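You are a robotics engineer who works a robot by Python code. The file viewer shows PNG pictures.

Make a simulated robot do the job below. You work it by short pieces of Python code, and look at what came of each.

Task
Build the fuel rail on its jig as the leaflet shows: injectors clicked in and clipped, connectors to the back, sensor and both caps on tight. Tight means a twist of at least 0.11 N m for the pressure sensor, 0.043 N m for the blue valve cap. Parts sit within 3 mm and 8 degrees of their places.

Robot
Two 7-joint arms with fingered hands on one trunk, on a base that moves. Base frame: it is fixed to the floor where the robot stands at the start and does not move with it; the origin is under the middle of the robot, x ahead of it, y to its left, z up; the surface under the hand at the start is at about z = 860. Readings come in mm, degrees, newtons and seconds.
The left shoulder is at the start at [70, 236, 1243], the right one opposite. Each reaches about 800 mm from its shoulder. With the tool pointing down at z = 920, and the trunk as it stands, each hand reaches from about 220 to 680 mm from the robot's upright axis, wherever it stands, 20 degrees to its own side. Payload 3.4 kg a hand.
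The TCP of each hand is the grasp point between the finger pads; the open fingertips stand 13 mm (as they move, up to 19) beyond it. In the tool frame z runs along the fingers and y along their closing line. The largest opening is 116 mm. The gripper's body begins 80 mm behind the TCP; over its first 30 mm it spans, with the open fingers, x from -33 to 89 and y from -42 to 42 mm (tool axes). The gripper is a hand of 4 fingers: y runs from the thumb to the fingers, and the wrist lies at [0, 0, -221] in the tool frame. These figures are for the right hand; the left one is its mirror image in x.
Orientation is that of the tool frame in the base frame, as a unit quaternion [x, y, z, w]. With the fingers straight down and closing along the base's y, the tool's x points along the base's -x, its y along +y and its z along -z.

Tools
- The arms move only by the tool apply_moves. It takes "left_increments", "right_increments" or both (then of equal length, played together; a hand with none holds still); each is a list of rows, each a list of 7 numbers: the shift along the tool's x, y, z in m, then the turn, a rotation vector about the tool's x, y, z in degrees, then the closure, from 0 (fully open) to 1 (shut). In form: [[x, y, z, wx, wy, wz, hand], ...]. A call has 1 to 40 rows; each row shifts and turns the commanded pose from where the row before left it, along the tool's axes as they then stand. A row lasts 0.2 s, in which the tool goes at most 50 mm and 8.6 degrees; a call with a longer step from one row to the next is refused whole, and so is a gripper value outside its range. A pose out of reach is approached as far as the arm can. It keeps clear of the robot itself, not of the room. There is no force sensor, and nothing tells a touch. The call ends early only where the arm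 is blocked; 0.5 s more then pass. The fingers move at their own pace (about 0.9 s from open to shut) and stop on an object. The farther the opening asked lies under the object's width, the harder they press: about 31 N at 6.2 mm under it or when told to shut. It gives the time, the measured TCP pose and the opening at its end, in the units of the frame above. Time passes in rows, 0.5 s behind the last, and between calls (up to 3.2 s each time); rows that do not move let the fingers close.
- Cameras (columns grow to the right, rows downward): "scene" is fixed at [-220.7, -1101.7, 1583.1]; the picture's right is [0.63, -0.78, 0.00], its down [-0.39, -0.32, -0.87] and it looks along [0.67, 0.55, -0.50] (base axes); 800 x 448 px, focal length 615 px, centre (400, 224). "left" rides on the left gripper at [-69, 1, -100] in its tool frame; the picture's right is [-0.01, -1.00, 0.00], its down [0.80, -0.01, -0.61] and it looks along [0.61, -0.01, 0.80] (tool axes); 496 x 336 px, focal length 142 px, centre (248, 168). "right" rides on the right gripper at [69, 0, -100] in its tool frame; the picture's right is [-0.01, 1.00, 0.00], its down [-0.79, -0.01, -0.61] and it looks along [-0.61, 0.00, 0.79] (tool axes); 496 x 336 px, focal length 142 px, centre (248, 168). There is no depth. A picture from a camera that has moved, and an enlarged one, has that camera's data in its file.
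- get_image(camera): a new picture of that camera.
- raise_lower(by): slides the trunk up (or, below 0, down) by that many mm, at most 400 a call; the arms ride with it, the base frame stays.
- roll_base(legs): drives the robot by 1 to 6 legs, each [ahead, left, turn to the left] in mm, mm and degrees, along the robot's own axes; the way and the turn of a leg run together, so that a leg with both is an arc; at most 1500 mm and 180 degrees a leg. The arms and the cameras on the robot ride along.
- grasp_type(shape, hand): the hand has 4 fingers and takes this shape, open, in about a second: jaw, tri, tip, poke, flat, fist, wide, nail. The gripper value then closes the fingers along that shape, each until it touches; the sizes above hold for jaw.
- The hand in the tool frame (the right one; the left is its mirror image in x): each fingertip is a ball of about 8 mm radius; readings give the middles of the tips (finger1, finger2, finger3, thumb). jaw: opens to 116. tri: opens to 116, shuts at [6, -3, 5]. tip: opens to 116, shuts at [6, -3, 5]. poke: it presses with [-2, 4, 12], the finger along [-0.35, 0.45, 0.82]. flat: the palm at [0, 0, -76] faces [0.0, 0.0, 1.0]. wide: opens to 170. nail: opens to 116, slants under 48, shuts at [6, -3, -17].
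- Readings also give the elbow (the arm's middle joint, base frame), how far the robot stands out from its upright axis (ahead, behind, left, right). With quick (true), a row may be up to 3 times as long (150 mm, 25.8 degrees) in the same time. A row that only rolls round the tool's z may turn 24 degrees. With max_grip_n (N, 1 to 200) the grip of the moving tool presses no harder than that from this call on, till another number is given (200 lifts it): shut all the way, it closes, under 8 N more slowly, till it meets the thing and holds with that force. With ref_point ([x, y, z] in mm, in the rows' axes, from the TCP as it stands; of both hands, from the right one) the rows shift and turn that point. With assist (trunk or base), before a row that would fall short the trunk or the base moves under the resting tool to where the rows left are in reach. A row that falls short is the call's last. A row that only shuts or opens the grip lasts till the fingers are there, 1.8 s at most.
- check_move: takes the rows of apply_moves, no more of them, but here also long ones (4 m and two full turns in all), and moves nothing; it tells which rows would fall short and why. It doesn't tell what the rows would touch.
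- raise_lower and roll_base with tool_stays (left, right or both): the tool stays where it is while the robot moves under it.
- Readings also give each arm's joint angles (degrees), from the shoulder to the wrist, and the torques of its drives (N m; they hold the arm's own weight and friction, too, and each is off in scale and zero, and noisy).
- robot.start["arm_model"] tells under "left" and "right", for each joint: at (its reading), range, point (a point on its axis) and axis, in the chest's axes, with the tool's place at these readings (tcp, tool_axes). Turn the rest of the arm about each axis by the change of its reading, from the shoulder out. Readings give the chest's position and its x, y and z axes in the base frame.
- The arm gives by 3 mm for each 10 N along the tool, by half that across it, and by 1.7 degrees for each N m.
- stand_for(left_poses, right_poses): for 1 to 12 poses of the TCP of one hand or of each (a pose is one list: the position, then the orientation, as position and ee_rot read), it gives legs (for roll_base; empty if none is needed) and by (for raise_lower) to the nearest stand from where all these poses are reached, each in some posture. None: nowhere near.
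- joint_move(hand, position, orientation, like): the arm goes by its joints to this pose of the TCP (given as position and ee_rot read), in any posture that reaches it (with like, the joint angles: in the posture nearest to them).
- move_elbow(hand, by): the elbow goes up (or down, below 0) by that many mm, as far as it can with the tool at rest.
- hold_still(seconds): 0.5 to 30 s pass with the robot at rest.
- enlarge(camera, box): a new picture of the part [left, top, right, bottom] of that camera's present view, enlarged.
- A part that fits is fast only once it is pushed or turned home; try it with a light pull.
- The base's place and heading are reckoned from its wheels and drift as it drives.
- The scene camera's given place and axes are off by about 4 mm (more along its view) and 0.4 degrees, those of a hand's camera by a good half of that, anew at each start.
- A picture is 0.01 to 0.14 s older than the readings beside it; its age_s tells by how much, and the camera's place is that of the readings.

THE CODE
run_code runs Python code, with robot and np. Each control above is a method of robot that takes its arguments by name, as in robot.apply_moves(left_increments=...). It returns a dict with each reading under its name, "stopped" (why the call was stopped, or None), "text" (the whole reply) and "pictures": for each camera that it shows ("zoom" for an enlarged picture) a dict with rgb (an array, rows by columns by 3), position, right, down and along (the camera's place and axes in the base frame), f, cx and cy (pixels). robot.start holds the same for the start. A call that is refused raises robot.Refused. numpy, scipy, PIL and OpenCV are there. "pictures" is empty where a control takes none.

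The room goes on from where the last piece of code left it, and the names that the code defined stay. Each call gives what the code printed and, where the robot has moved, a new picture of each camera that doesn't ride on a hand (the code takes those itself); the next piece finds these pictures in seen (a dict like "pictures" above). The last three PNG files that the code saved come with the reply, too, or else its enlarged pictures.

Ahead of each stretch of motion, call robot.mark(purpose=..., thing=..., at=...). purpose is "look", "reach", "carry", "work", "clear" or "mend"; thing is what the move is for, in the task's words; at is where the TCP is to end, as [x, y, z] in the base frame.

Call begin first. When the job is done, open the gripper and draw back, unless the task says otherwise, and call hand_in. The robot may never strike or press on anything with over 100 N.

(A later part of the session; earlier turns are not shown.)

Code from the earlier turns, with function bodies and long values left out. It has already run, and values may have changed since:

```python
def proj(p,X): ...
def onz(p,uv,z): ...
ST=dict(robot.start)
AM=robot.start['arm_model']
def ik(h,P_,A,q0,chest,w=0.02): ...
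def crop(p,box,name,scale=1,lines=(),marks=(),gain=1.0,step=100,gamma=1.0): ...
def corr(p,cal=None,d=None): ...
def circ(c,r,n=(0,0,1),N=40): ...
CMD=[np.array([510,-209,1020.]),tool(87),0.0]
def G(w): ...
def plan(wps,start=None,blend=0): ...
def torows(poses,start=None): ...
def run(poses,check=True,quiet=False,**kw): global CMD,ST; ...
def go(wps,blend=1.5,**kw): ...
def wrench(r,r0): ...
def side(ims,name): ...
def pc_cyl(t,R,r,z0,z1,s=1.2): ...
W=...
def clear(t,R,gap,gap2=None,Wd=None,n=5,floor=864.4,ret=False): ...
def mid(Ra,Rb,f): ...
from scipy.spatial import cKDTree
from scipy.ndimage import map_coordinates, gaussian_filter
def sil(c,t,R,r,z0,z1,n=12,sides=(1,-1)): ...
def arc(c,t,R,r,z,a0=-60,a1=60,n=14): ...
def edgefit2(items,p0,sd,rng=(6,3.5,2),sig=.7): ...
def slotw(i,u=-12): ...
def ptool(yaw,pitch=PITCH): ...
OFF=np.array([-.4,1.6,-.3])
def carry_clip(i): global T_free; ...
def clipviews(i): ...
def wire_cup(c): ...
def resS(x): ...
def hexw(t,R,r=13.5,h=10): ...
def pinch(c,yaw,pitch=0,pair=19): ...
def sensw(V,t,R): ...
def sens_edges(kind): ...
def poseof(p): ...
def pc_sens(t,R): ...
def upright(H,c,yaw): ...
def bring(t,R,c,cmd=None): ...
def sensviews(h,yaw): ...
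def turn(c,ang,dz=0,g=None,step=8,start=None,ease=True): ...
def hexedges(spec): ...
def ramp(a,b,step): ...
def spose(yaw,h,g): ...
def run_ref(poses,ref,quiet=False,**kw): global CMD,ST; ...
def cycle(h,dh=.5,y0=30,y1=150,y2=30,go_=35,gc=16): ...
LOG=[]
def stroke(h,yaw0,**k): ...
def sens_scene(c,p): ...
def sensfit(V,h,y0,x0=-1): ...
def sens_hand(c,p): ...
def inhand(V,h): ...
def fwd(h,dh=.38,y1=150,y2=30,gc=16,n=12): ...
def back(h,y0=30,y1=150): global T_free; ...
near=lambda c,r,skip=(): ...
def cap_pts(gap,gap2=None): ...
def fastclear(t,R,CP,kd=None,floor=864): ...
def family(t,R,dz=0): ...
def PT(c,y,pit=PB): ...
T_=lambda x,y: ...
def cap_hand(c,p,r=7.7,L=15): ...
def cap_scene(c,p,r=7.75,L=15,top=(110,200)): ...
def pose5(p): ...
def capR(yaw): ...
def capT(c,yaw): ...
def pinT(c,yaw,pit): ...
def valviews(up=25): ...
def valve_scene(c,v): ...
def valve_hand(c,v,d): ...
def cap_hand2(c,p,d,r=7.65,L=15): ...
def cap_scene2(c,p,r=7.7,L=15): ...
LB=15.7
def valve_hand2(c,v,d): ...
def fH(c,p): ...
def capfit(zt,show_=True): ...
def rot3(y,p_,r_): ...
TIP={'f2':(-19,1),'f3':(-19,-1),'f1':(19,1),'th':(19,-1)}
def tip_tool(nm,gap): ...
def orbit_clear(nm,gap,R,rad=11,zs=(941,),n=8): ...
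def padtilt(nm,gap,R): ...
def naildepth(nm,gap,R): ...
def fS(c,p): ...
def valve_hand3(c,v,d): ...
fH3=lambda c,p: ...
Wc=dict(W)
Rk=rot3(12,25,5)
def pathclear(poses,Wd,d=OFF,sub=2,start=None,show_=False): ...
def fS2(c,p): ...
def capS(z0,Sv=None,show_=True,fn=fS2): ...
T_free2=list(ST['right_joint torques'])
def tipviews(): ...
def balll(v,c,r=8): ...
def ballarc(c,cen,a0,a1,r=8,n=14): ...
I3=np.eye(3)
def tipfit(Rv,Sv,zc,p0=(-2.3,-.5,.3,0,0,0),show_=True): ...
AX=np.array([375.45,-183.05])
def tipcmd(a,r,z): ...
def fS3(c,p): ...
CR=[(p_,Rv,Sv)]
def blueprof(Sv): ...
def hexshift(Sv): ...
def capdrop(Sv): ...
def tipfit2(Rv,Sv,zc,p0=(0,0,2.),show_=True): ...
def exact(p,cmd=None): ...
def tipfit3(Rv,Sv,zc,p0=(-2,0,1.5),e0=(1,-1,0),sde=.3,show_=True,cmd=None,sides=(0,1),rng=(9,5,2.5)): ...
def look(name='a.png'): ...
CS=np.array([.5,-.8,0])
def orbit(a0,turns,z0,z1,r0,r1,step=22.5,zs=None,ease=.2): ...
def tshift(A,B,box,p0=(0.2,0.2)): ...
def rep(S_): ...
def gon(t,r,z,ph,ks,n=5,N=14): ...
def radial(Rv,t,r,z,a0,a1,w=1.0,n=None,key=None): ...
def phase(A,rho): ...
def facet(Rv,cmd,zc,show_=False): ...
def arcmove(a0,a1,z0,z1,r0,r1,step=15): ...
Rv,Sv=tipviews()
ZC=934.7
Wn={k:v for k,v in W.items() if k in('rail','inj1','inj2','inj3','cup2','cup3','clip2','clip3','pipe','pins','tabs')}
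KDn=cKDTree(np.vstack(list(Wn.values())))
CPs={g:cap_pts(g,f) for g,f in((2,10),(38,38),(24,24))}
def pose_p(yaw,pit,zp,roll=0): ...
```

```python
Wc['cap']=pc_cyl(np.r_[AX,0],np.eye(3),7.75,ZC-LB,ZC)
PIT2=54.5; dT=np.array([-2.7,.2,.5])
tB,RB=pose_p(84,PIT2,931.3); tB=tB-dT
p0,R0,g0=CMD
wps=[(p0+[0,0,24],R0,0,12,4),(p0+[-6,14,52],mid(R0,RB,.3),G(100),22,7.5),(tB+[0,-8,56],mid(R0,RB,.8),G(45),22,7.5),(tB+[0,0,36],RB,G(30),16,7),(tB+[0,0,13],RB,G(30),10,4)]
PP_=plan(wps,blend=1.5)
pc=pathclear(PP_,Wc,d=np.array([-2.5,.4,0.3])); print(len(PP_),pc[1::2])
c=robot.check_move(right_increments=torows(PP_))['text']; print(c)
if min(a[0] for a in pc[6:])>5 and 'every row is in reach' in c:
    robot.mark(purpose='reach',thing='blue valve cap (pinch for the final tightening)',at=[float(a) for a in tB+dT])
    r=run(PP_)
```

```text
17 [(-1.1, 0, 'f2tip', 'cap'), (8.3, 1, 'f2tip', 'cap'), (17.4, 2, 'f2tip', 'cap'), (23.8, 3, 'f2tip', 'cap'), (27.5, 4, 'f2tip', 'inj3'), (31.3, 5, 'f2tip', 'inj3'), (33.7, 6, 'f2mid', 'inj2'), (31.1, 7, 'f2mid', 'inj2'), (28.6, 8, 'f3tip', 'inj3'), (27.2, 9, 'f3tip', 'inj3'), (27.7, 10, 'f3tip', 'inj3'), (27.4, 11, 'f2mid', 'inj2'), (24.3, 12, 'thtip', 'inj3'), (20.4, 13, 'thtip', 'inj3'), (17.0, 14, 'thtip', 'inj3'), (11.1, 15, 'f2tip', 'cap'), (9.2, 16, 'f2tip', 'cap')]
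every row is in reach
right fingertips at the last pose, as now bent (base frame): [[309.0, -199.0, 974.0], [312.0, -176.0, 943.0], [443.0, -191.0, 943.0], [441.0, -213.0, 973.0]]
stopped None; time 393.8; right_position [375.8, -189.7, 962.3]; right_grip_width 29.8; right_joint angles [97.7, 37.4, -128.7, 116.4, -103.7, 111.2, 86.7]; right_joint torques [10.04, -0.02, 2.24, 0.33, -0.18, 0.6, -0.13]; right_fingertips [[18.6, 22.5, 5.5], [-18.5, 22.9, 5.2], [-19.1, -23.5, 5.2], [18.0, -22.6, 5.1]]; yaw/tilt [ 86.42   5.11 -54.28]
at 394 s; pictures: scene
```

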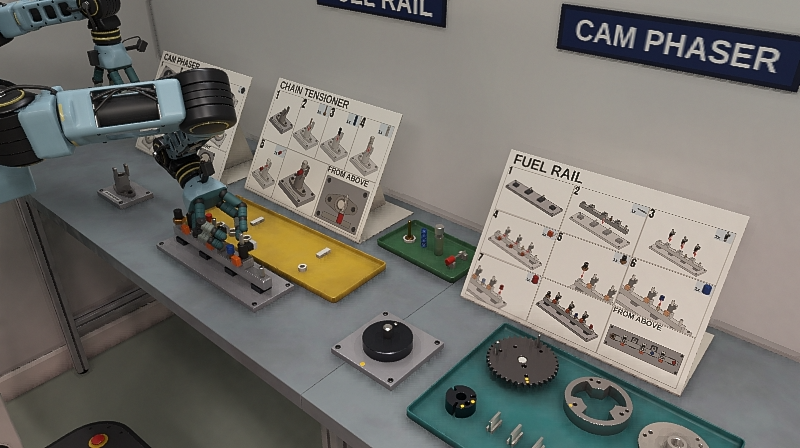

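```python
T_free3=list(ST['right_joint torques'])
def topfit(Rv,cmd,zc=ZC,show_=True,name='a.png'):
    V=exact(Rv,cmd); c=corr(V)
    b=Rv['rgb'].astype(float); m=(b[...,2]-b[...,0]>22)&(b[...,2]>b[...,1]+12); ys,xs=np.nonzero(m)
    t0=onz(c,(np.median(xs),np.median(ys)),zc)
    def fh(c,p): return [arc(c,p,I3,7.65,-.9,0,350,36)]
    p,e=edgefit2([(V,fh)],t0,[1,1,.5],rng=(5,3,2))
    A,rho=radial(V,p,7.65,-.9,0,360,key=lambda pf:pf[:,2]-pf[:,0]); ok=np.abs(rho-np.median(rho))<.4; ph=phase(A[ok],rho[ok])
    uv=proj(c,p)
    im=crop(V,[uv[0]-90,uv[1]-80,uv[0]+90,uv[1]+80],name if show_ else None,5,gamma=.65,step=50,lines=[gon(p,7.9,-.9,ph[0],range(14))])
    return np.round(ph,2),np.r_[AX,zc]-p,im
Rv,Sv=valviews(); ph,dh,im=topfit(Rv,CMD); print(ph,'hand offset',dh+OFF); rep(Sv)
fw=[CMD[0]+dT+CMD[1]@np.array([x,s_*23,4.5]) for x,s_ in TIP.values()]
side([crop(Rv,[0,0,600,540],None,1.6,gamma=.65,step=50),crop(Sv,[0,0,264,276],None,3.2,gamma=.6,step=20,lines=sum([balll(Sv,f_) for f_ in fw],[]))],'b.png')
```

```text
resid [-0.0]
[17.86  0.06  0.05] hand offset [-1.96  0.2  -0.42]
raw drop 2.98 clip [-2.3   0.94] inj [-1.49 -1.2 ]
at 394 s; pictures: a.png, b.png
```

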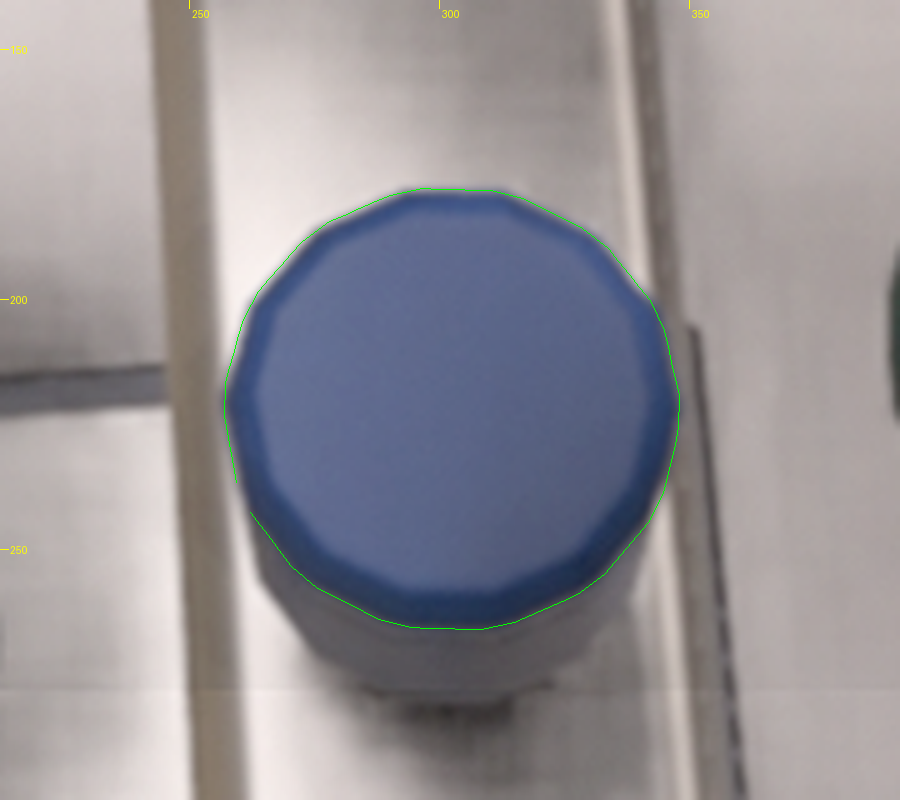

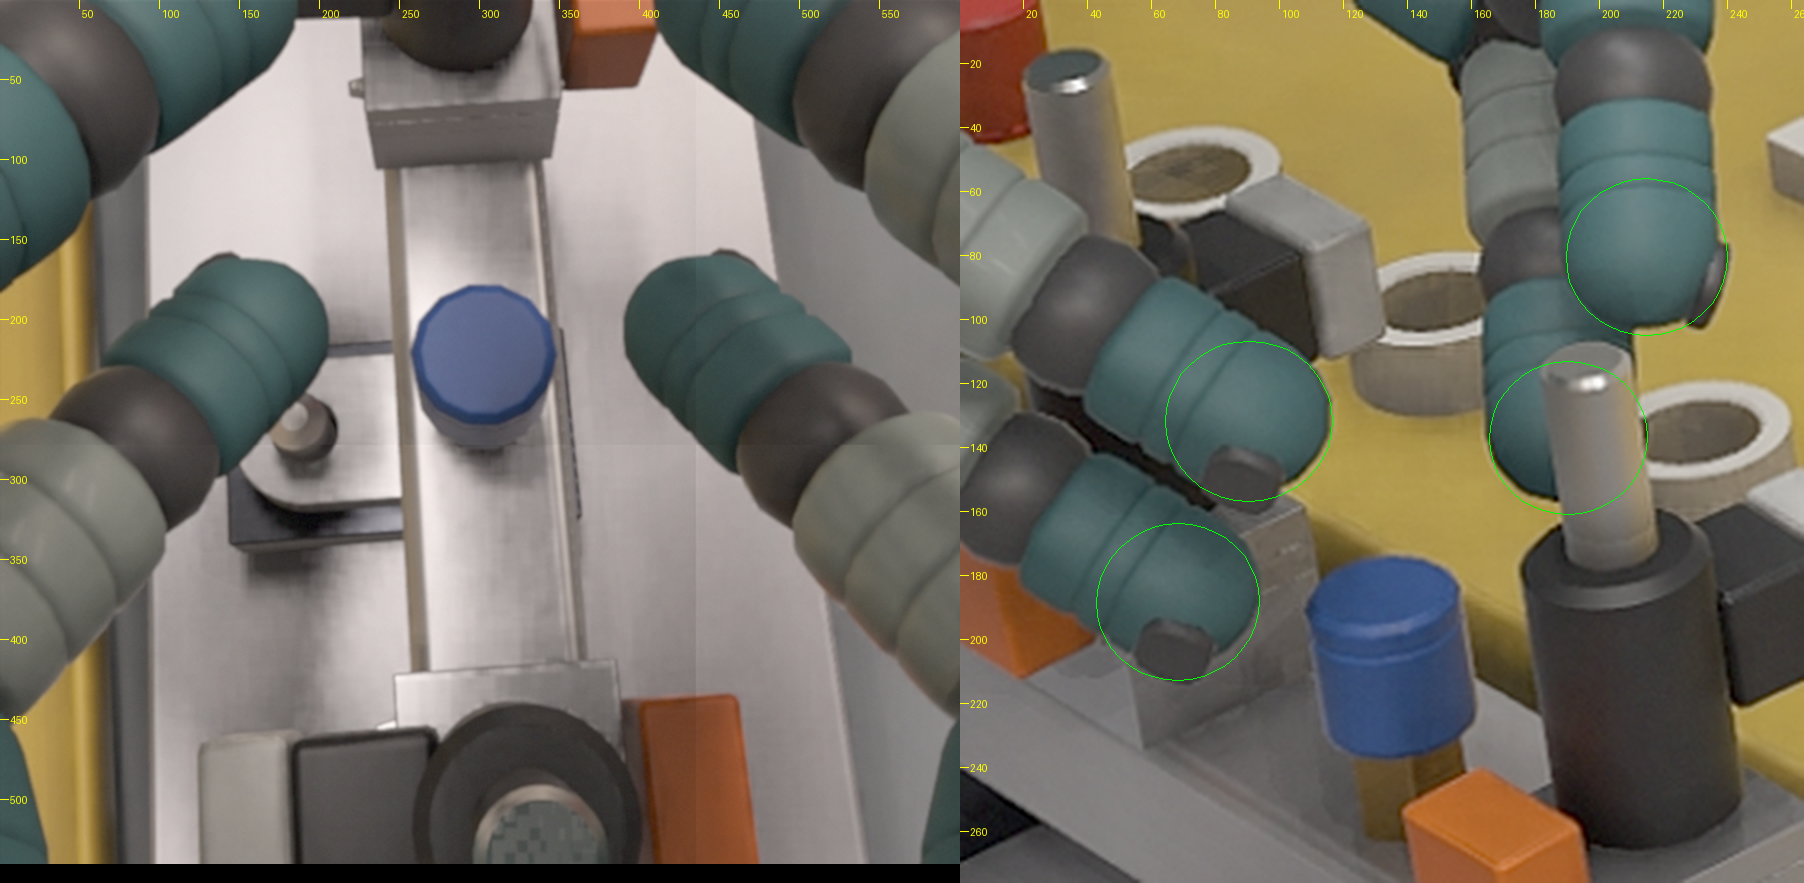

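```python
dT=np.array([-2.0,.2,.7])
def pp(yaw,zp,g): t,R=pose_p(yaw,PIT2,zp); return (t-dT,R,g)
tB,RB,_=pp(84.5,931.0,0)
print(clear(tB+dT,RB,28,28,Wc,n=4))
r=go([(tB,RB,G(26),6,4)],blend=1)
T_free3=list(ST['right_joint torques'])
Rv,Sv=valviews(); ph,dh,im=topfit(Rv,CMD); print(ph,'hand offset',dh+OFF); rep(Sv)
side([crop(Rv,[100,30,500,420],None,2.2,gamma=.65,step=50),crop(Sv,[70,110,220,270],None,5.3,gamma=.6,step=10)],'b.png')
```

```text
[(5.2, 'f3prox', 'inj2'), (5.3, 'f3knuckle', 'inj2'), (6.0, 'f2tip', 'cap'), (6.0, 'f3tip', 'cap')]
stopped None; time 395.0; right_position [376.6, -191.4, 947.7]; right_grip_width 26.2; right_joint angles [95.9, 36.6, -129.5, 115.1, -105.2, 109.9, 86.9]; right_joint torques [9.85, -0.7, 2.33, 0.57, -0.16, 0.57, -0.04]; right_fingertips [[19.5, 20.0, 4.8], [-18.2, 20.3, 4.3], [-19.6, -21.2, 4.0], [18.9, -21.5, 4.5]]; yaw/tilt [ 86.86   4.71 -54.27]
  resid [0.0]
[18.26  0.07  0.04] hand offset [-1.33 -0.66 -0.51]
raw drop 2.98 clip [-2.26  1.08] inj [-1.55 -1.09]
at 395 s; pictures: scene, a.png, b.png
```

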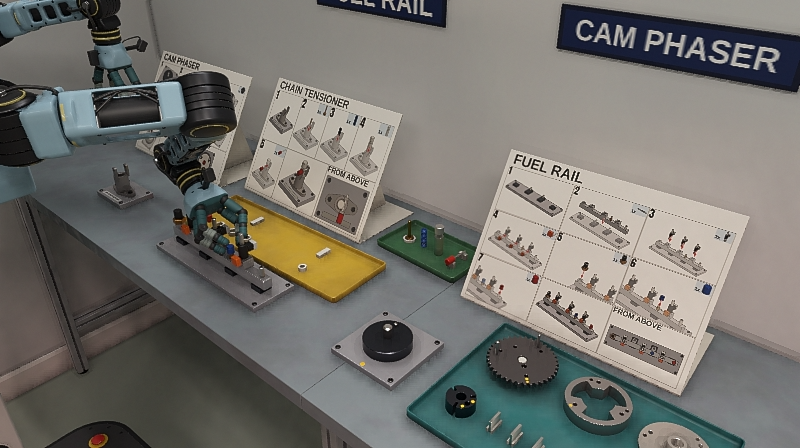

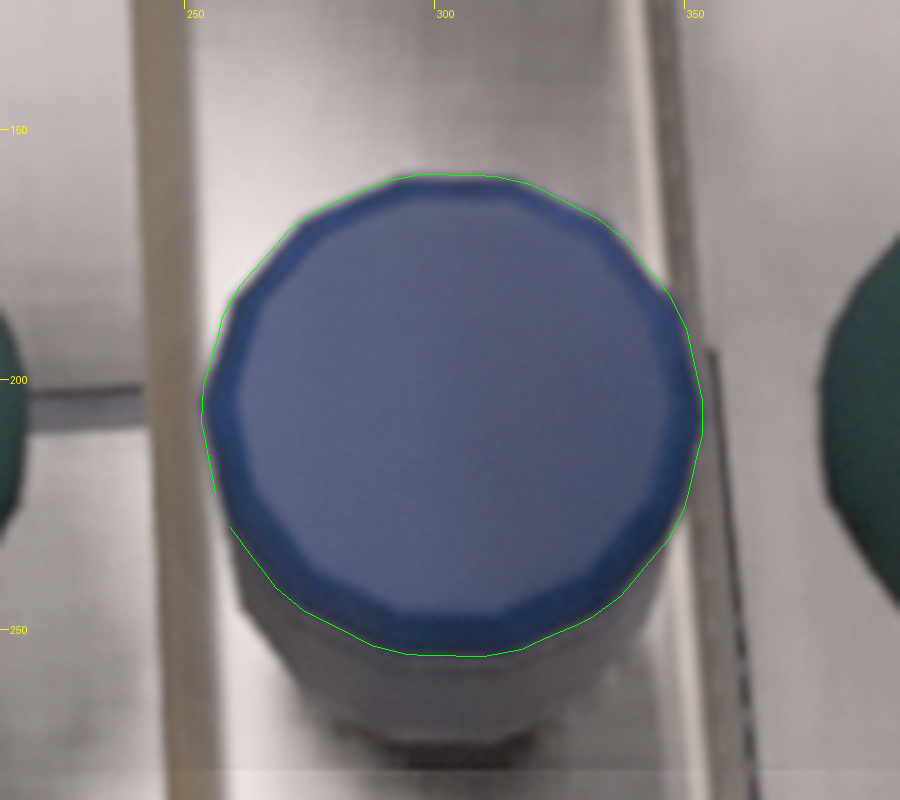

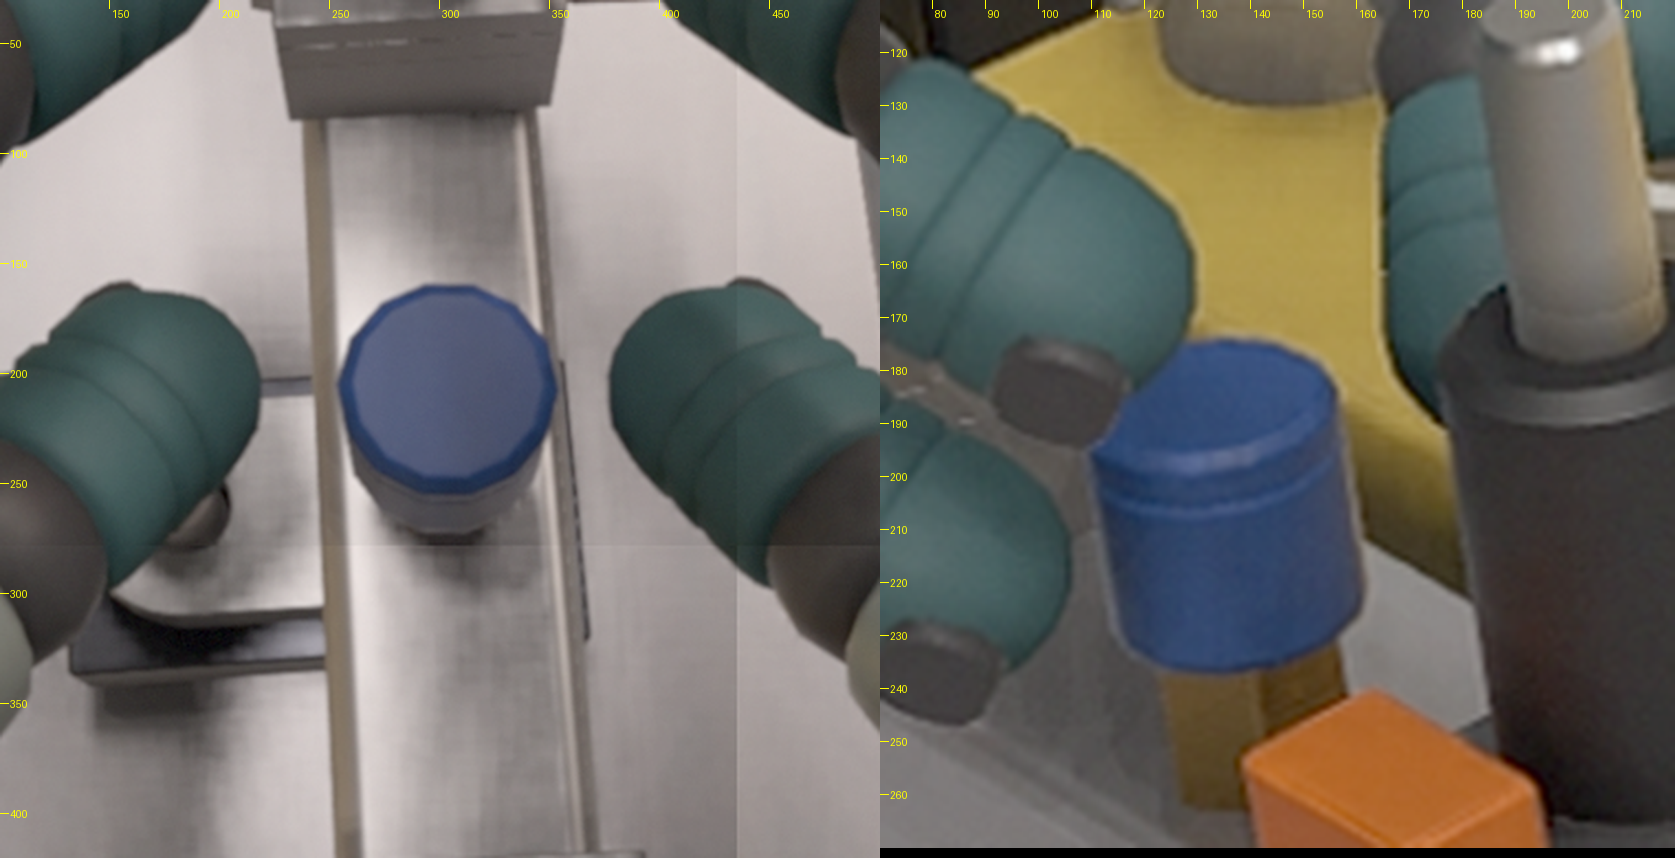

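```python
robot.mark(purpose='work',thing='blue valve cap: twist it tight',at=[float(a) for a in pp(67,930.7,0)[0]+dT])
dT=np.array([-1.6,.2,.7])
TW=[]
def tw(name='b.png'):
    Rv,Sv=valviews(); ph,dh,im=topfit(Rv,CMD,show_=False); print('facet',ph,'hand offset',dh+OFF,'wrench',wrench(ST,T_free3)); rep(Sv); TW.append((ph,ST,Rv,Sv,list(CMD)))
    side([crop(Rv,[100,30,500,420],None,2.2,gamma=.65,step=50),crop(Sv,[70,110,220,270],None,5.3,gamma=.6,step=10)],name)
r=run([pp(84.5,931.0,G(26))][:0]+[(CMD[0],CMD[1],G(4))],check=False,max_grip_n=20)
tw('a.png')
r=run([pp(84.5-9*f,931.0-.3*f,G(4)) for f in ramp(0,9,4)])
tw()
```

```text
stopped None; time 400.2; right_position [374.8, -192.2, 946.5]; right_grip_width 11.5; right_joint angles [95.9, 36.7, -129.6, 115.1, -105.4, 109.8, 86.9]; right_joint torques [10.67, -0.27, 2.64, 0.62, -0.16, 0.99, -0.08]; right_fingertips [[18.7, 2.7, 0.2], [-18.4, 13.3, 3.7], [-19.0, -12.4, 3.2], [19.1, -6.3, 0.6]]; yaw/tilt [ 86.86   4.71 -54.27]
  resid [-0.1]
facet [17.36  0.05  0.09] hand offset [-1.22 -1.06 -0.64] wrench [ 0.04 -0.74  2.74  0.17  0.03 -0.01]
raw drop 3.0 clip [-2.25  1.11] inj [-1.27 -0.82]
stopped None; time 404.5; right_position [374.9, -191.8, 948.3]; right_grip_width 11.5; right_joint angles [94.4, 36.7, -127.2, 109.9, -99.9, 110.9, 89.3]; right_joint torques [10.22, 0.32, 2.74, 0.57, 0.34, 1.08, -0.06]; right_fingertips [[18.7, 2.7, 0.2], [-18.4, 13.3, 3.7], [-19.0, -12.4, 3.2], [19.1, -6.3, 0.6]]; yaw/tilt [ 81.76  11.89 -53.51]
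  resid [-0.1]
facet [8.51 0.04 0.13] hand offset [-1.24 -1.27 -0.61] wrench [-1.41 -0.92  3.4   0.3   0.1  -0.22]
raw drop 2.97 clip [-2.5   1.22] inj [-1.19 -0.84]
at 406 s; pictures: scene, a.png, b.png
```

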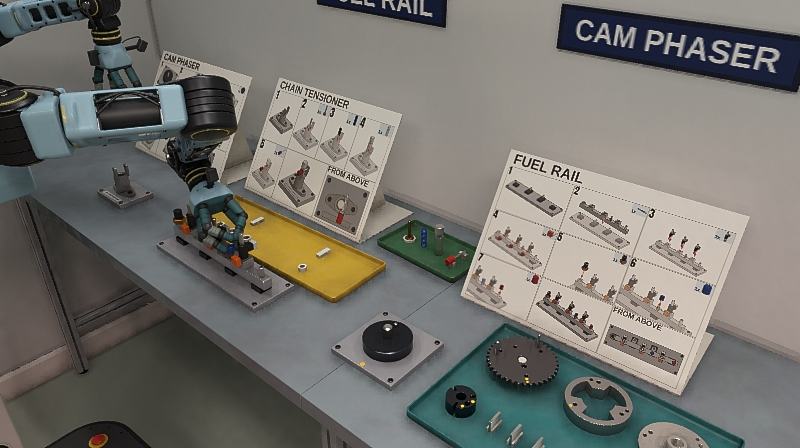

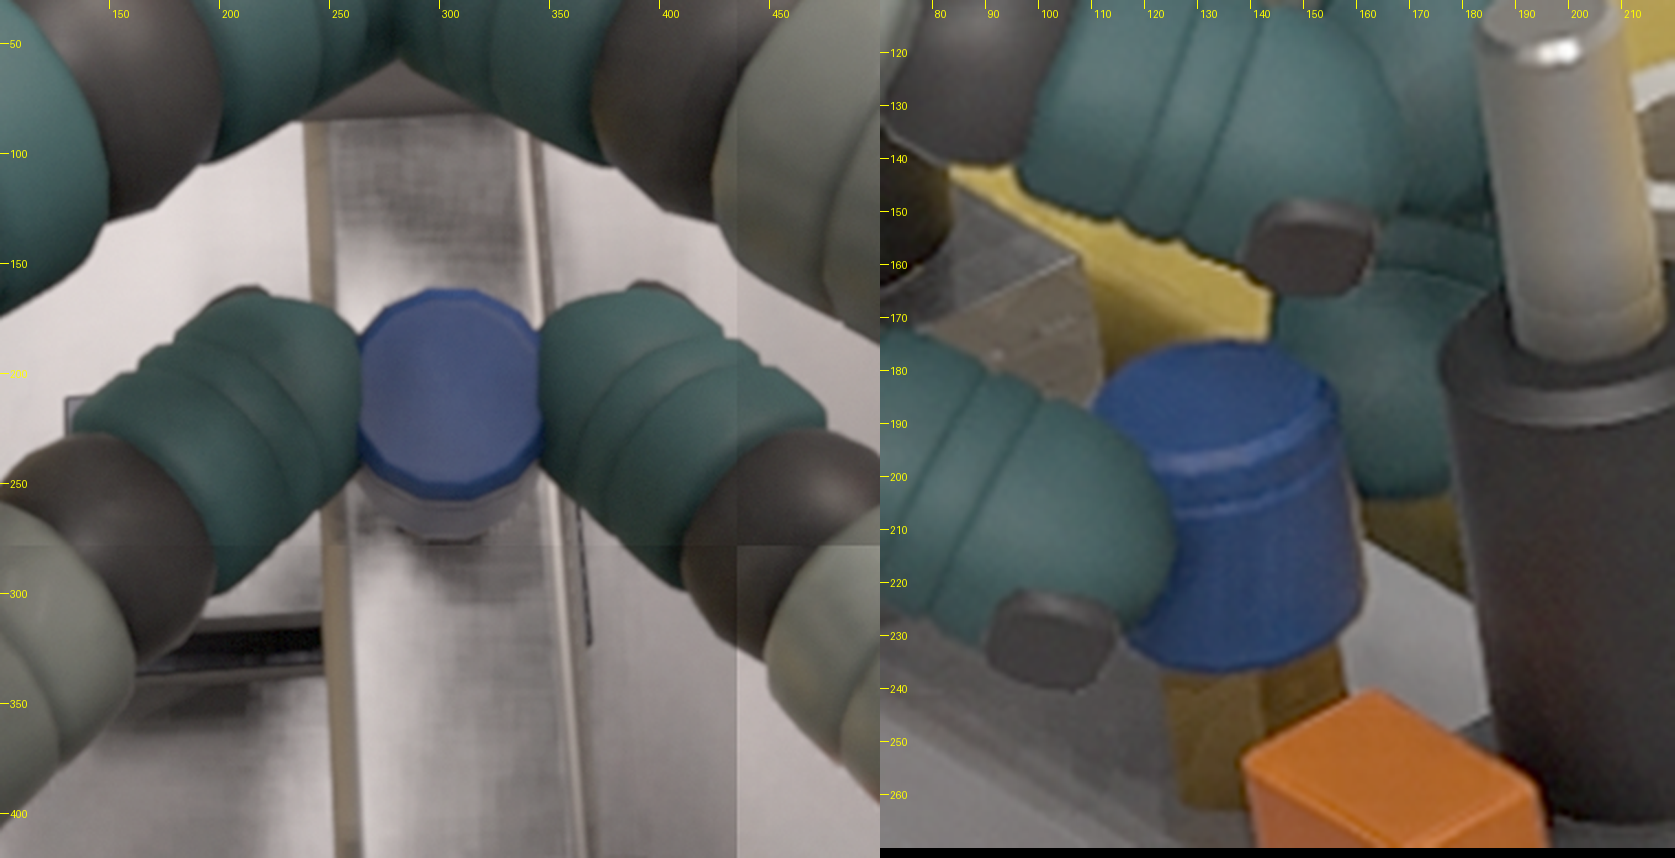

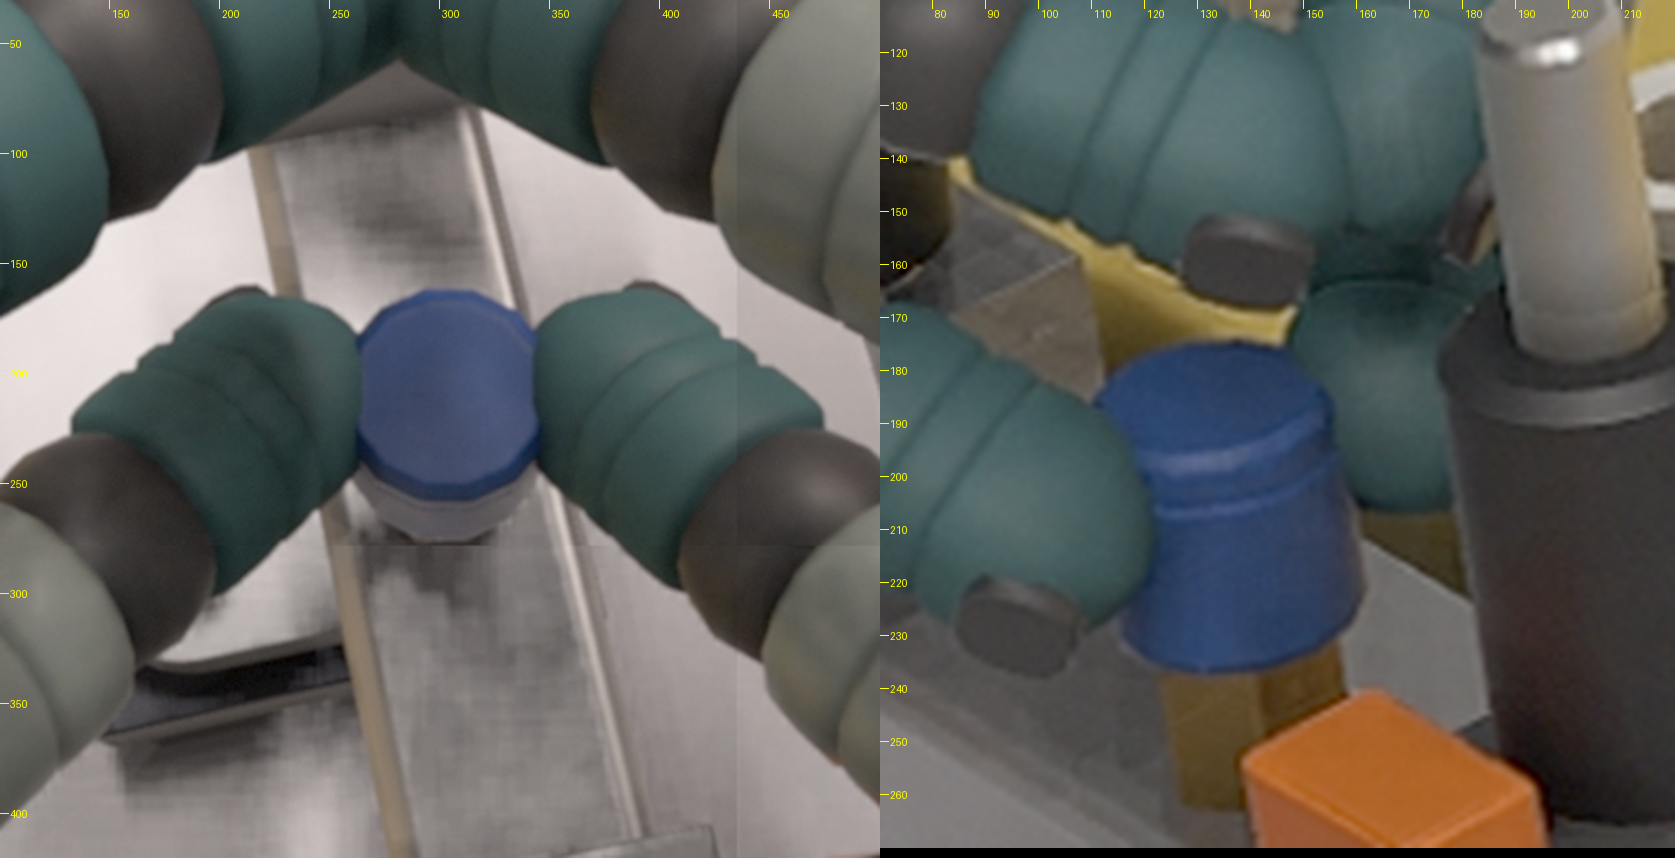

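```python
print(clear(pp(66.5,930.7,0)[0]+dT,pp(66.5,930.7,0)[1],-7,10,Wn,n=4))
r=run([pp(75.5-9*f,930.7-.1*f,G(4)) for f in ramp(0,9,4)])
tw()
def fdef(A,B):
    l=tshift(A,B,(170,158,250,215)); r_=tshift(A,B,(352,155,440,215)); return l,r_
for k in (1,2): print(fdef(TW[0][2],TW[k][2]))
```

```text
[(2.2, 'f2prox', 'inj2'), (2.6, 'f2mid', 'clip2'), (5.4, 'f2knuckle', 'inj2'), (5.5, 'thtip', 'inj3')]
stopped None; time 409.2; right_position [373.4, -191.6, 946.0]; right_grip_width 11.5; right_joint angles [93.0, 37.0, -125.1, 104.4, -94.6, 111.7, 91.8]; right_joint torques [10.38, 0.33, 2.91, 0.45, 0.45, 0.99, -0.03]; right_fingertips [[18.7, 2.7, 0.2], [-18.4, 13.3, 3.7], [-19.0, -12.4, 3.2], [19.1, -6.3, 0.6]]; yaw/tilt [ 76.15  19.06 -52.09]
  resid [-0.1]
facet [3.9  0.03 0.12] hand offset [-1.49 -1.47 -0.49] wrench [-1.35 -0.43  3.54  0.38  0.08 -0.34]
raw drop 3.0 clip [-2.63  1.23] inj [-1.19 -0.89]
(array([-0.55,  0.2 ]), array([-1.56,  0.01]))
(array([-0.08, -0.23]), array([-1.37,  0.  ]))
at 411 s; pictures: scene, b.png
```

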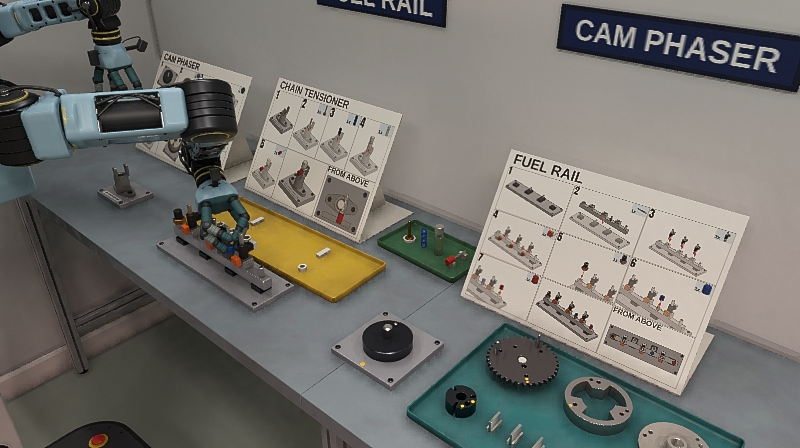

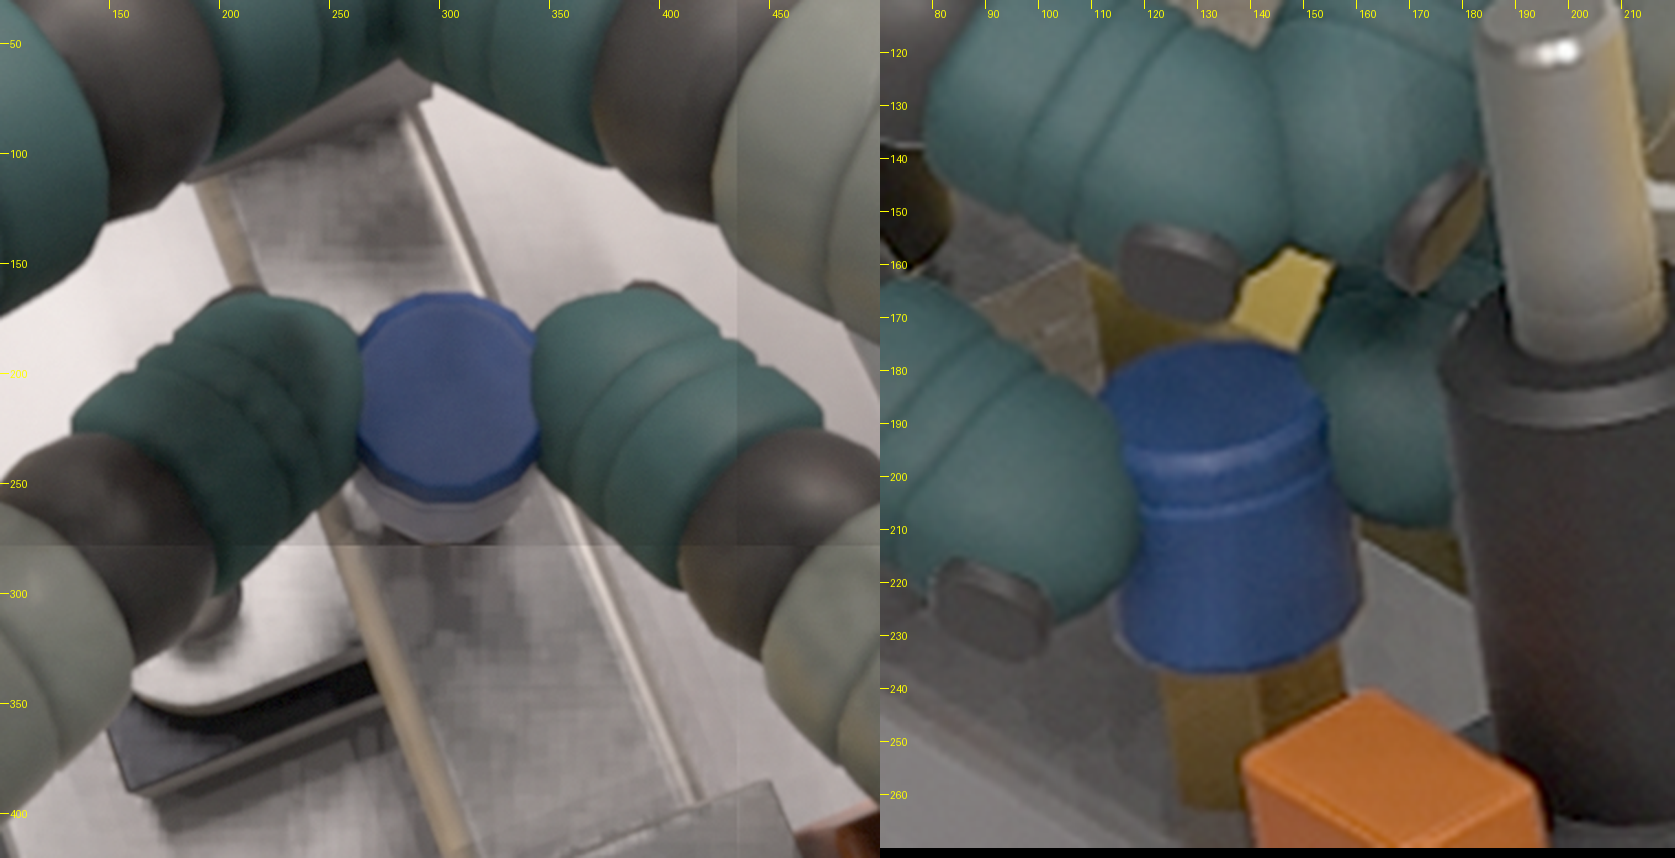

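```python
def topfit2(Rv,cmd,zc=ZC):
    V=exact(Rv,cmd); c=corr(V); yaw=np.degrees(np.arctan2(cmd[1][1,1],cmd[1][0,1]))-90
    t0=onz(c,(303,208),zc)
    def ar(p,r,z,a0,a1): a=np.radians(yaw+np.linspace(a0,a1,16)); return np.c_[r*np.cos(a),r*np.sin(a),0*a+z]+p
    def fh(c,p): return [ar(p,7.65,-.9,130,230),ar(p,7.65,-.9,-50,50)]
    p,e=edgefit2([(V,fh)],t0,[1,1,.3],rng=(5,3,2))
    key=lambda pf:pf[:,2]-pf[:,0]; res_=[]
    def ph1(A,rho):
        M=np.c_[np.ones_like(A),np.cos(A),np.sin(A),np.cos(14*A),np.sin(14*A)]; x=np.linalg.lstsq(M,rho,rcond=None)[0]
        return round(np.degrees(np.arctan2(x[4],x[3]))/14%(360/14),1),round(np.hypot(x[3],x[4]),3),round(np.std(rho-M@x),3)
    res_.append(ph1(*radial(V,p,7.65,-.9,yaw+135,yaw+225,w=.6,key=key)))
    res_.append(ph1(*radial(V,p,7.65,-.9,yaw-45,yaw+45,w=.6,key=key)))
    res_.append(ph1(*radial(V,p,6.6,0,yaw-45,yaw+45,w=.6,key=lambda pf:pf.sum(1))))
    uv=proj(c,p); im=crop(V,[uv[0]-55,uv[1]-60,uv[0]+55,uv[1]+75],None,5.6,gamma=.6,step=0)
    return round(yaw,1),[tuple(float(b) for b in a) for a in res_],im
ims=[]
for T_w in TW:
    y_,rs,im=topfit2(T_w[2],T_w[4]); print(y_,rs); ims.append(im)
side(ims,'a.png')
```

```text
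resid [-0.2, -0.1]
84.5 [(17.5, 0.07, 0.022), (17.7, 0.068, 0.02), (17.4, 0.066, 0.017)]
  resid [-0.2, -0.3]
75.5 [(8.7, 0.076, 0.033), (9.5, 0.067, 0.024), (9.1, 0.063, 0.021)]
  resid [-0.1, -0.1]
66.5 [(3.7, 0.046, 0.027), (1.4, 0.054, 0.033), (2.0, 0.07, 0.021)]
at 411 s; pictures: a.png
```

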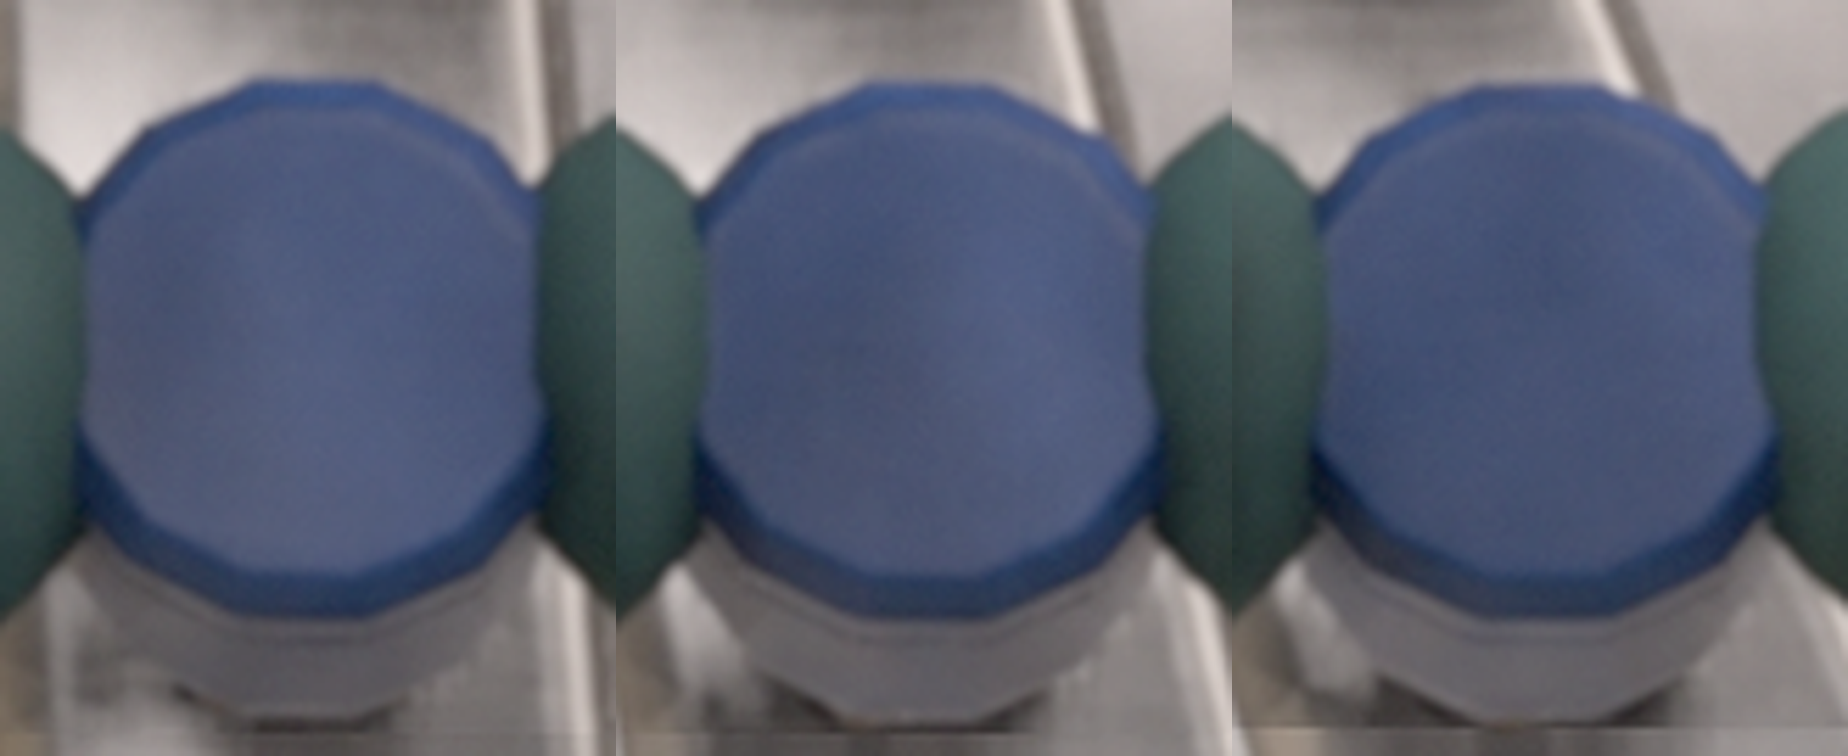

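```python
dT=np.array([-1.5,-.3,.7])
def tstroke(z=930.7,y0=66.5,y1=84.5,y2=66.5):
    ps=[pp(y0,z,G(37))]
    ps+=[pp(y0+(y1-y0)*f,z,G(37-9*f)) for f in ramp(y0,y1,6.5)]
    ps+=[pp(y1,z,G(4))]
    ps+=[pp(y1+(y2-y1)*f,z-.3*f,G(4)) for f in ramp(y1,y2,4.5)]
    return ps
ps=tstroke(); ps[0]=(CMD[0],CMD[1],G(37))
print(sorted(pathclear(ps,Wn,d=dT,sub=1))[:3])
r=run(ps)
tw(); y_,rs,im=topfit2(TW[-1][2],TW[-1][4]); print(y_,rs); ims.append(im); side(ims[-3:],'a.png'); print(fdef(TW[0][2],TW[-1][2]))
```

```text
[(1.4, 0, 'thtip', 'inj3'), (1.7, 10, 'f2prox', 'inj2'), (2.4, 1, 'thtip', 'inj3')]
stopped None; time 421.4; right_position [374.3, -190.4, 947.0]; right_grip_width 10.7; right_joint angles [94.8, 36.6, -126.3, 105.1, -93.3, 111.2, 92.1]; right_joint torques [10.65, -0.27, 3.46, 0.49, 0.48, 0.69, -0.01]; right_fingertips [[18.8, 3.1, 1.5], [-18.4, 13.3, 3.7], [-19.0, -12.4, 3.2], [19.1, -6.3, 0.6]]; yaw/tilt [ 76.12  18.93 -52.25]
  resid [-0.3]
facet [23.2   0.05  0.1 ] hand offset [-1.3  -1.08 -0.86] wrench [-0.58  1.62  3.45  0.37  0.08 -0.37]
raw drop 3.07 clip [-3.03  1.22] inj [-1.42 -1.  ]
  resid [-0.1, -0.3]
66.5 [(21.6, 0.06, 0.026), (22.8, 0.059, 0.022), (22.0, 0.071, 0.033)]
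(array([0.01, 0.  ]), array([-3.1 , -1.54]))
at 423 s; pictures: scene, b.png, a.png
```

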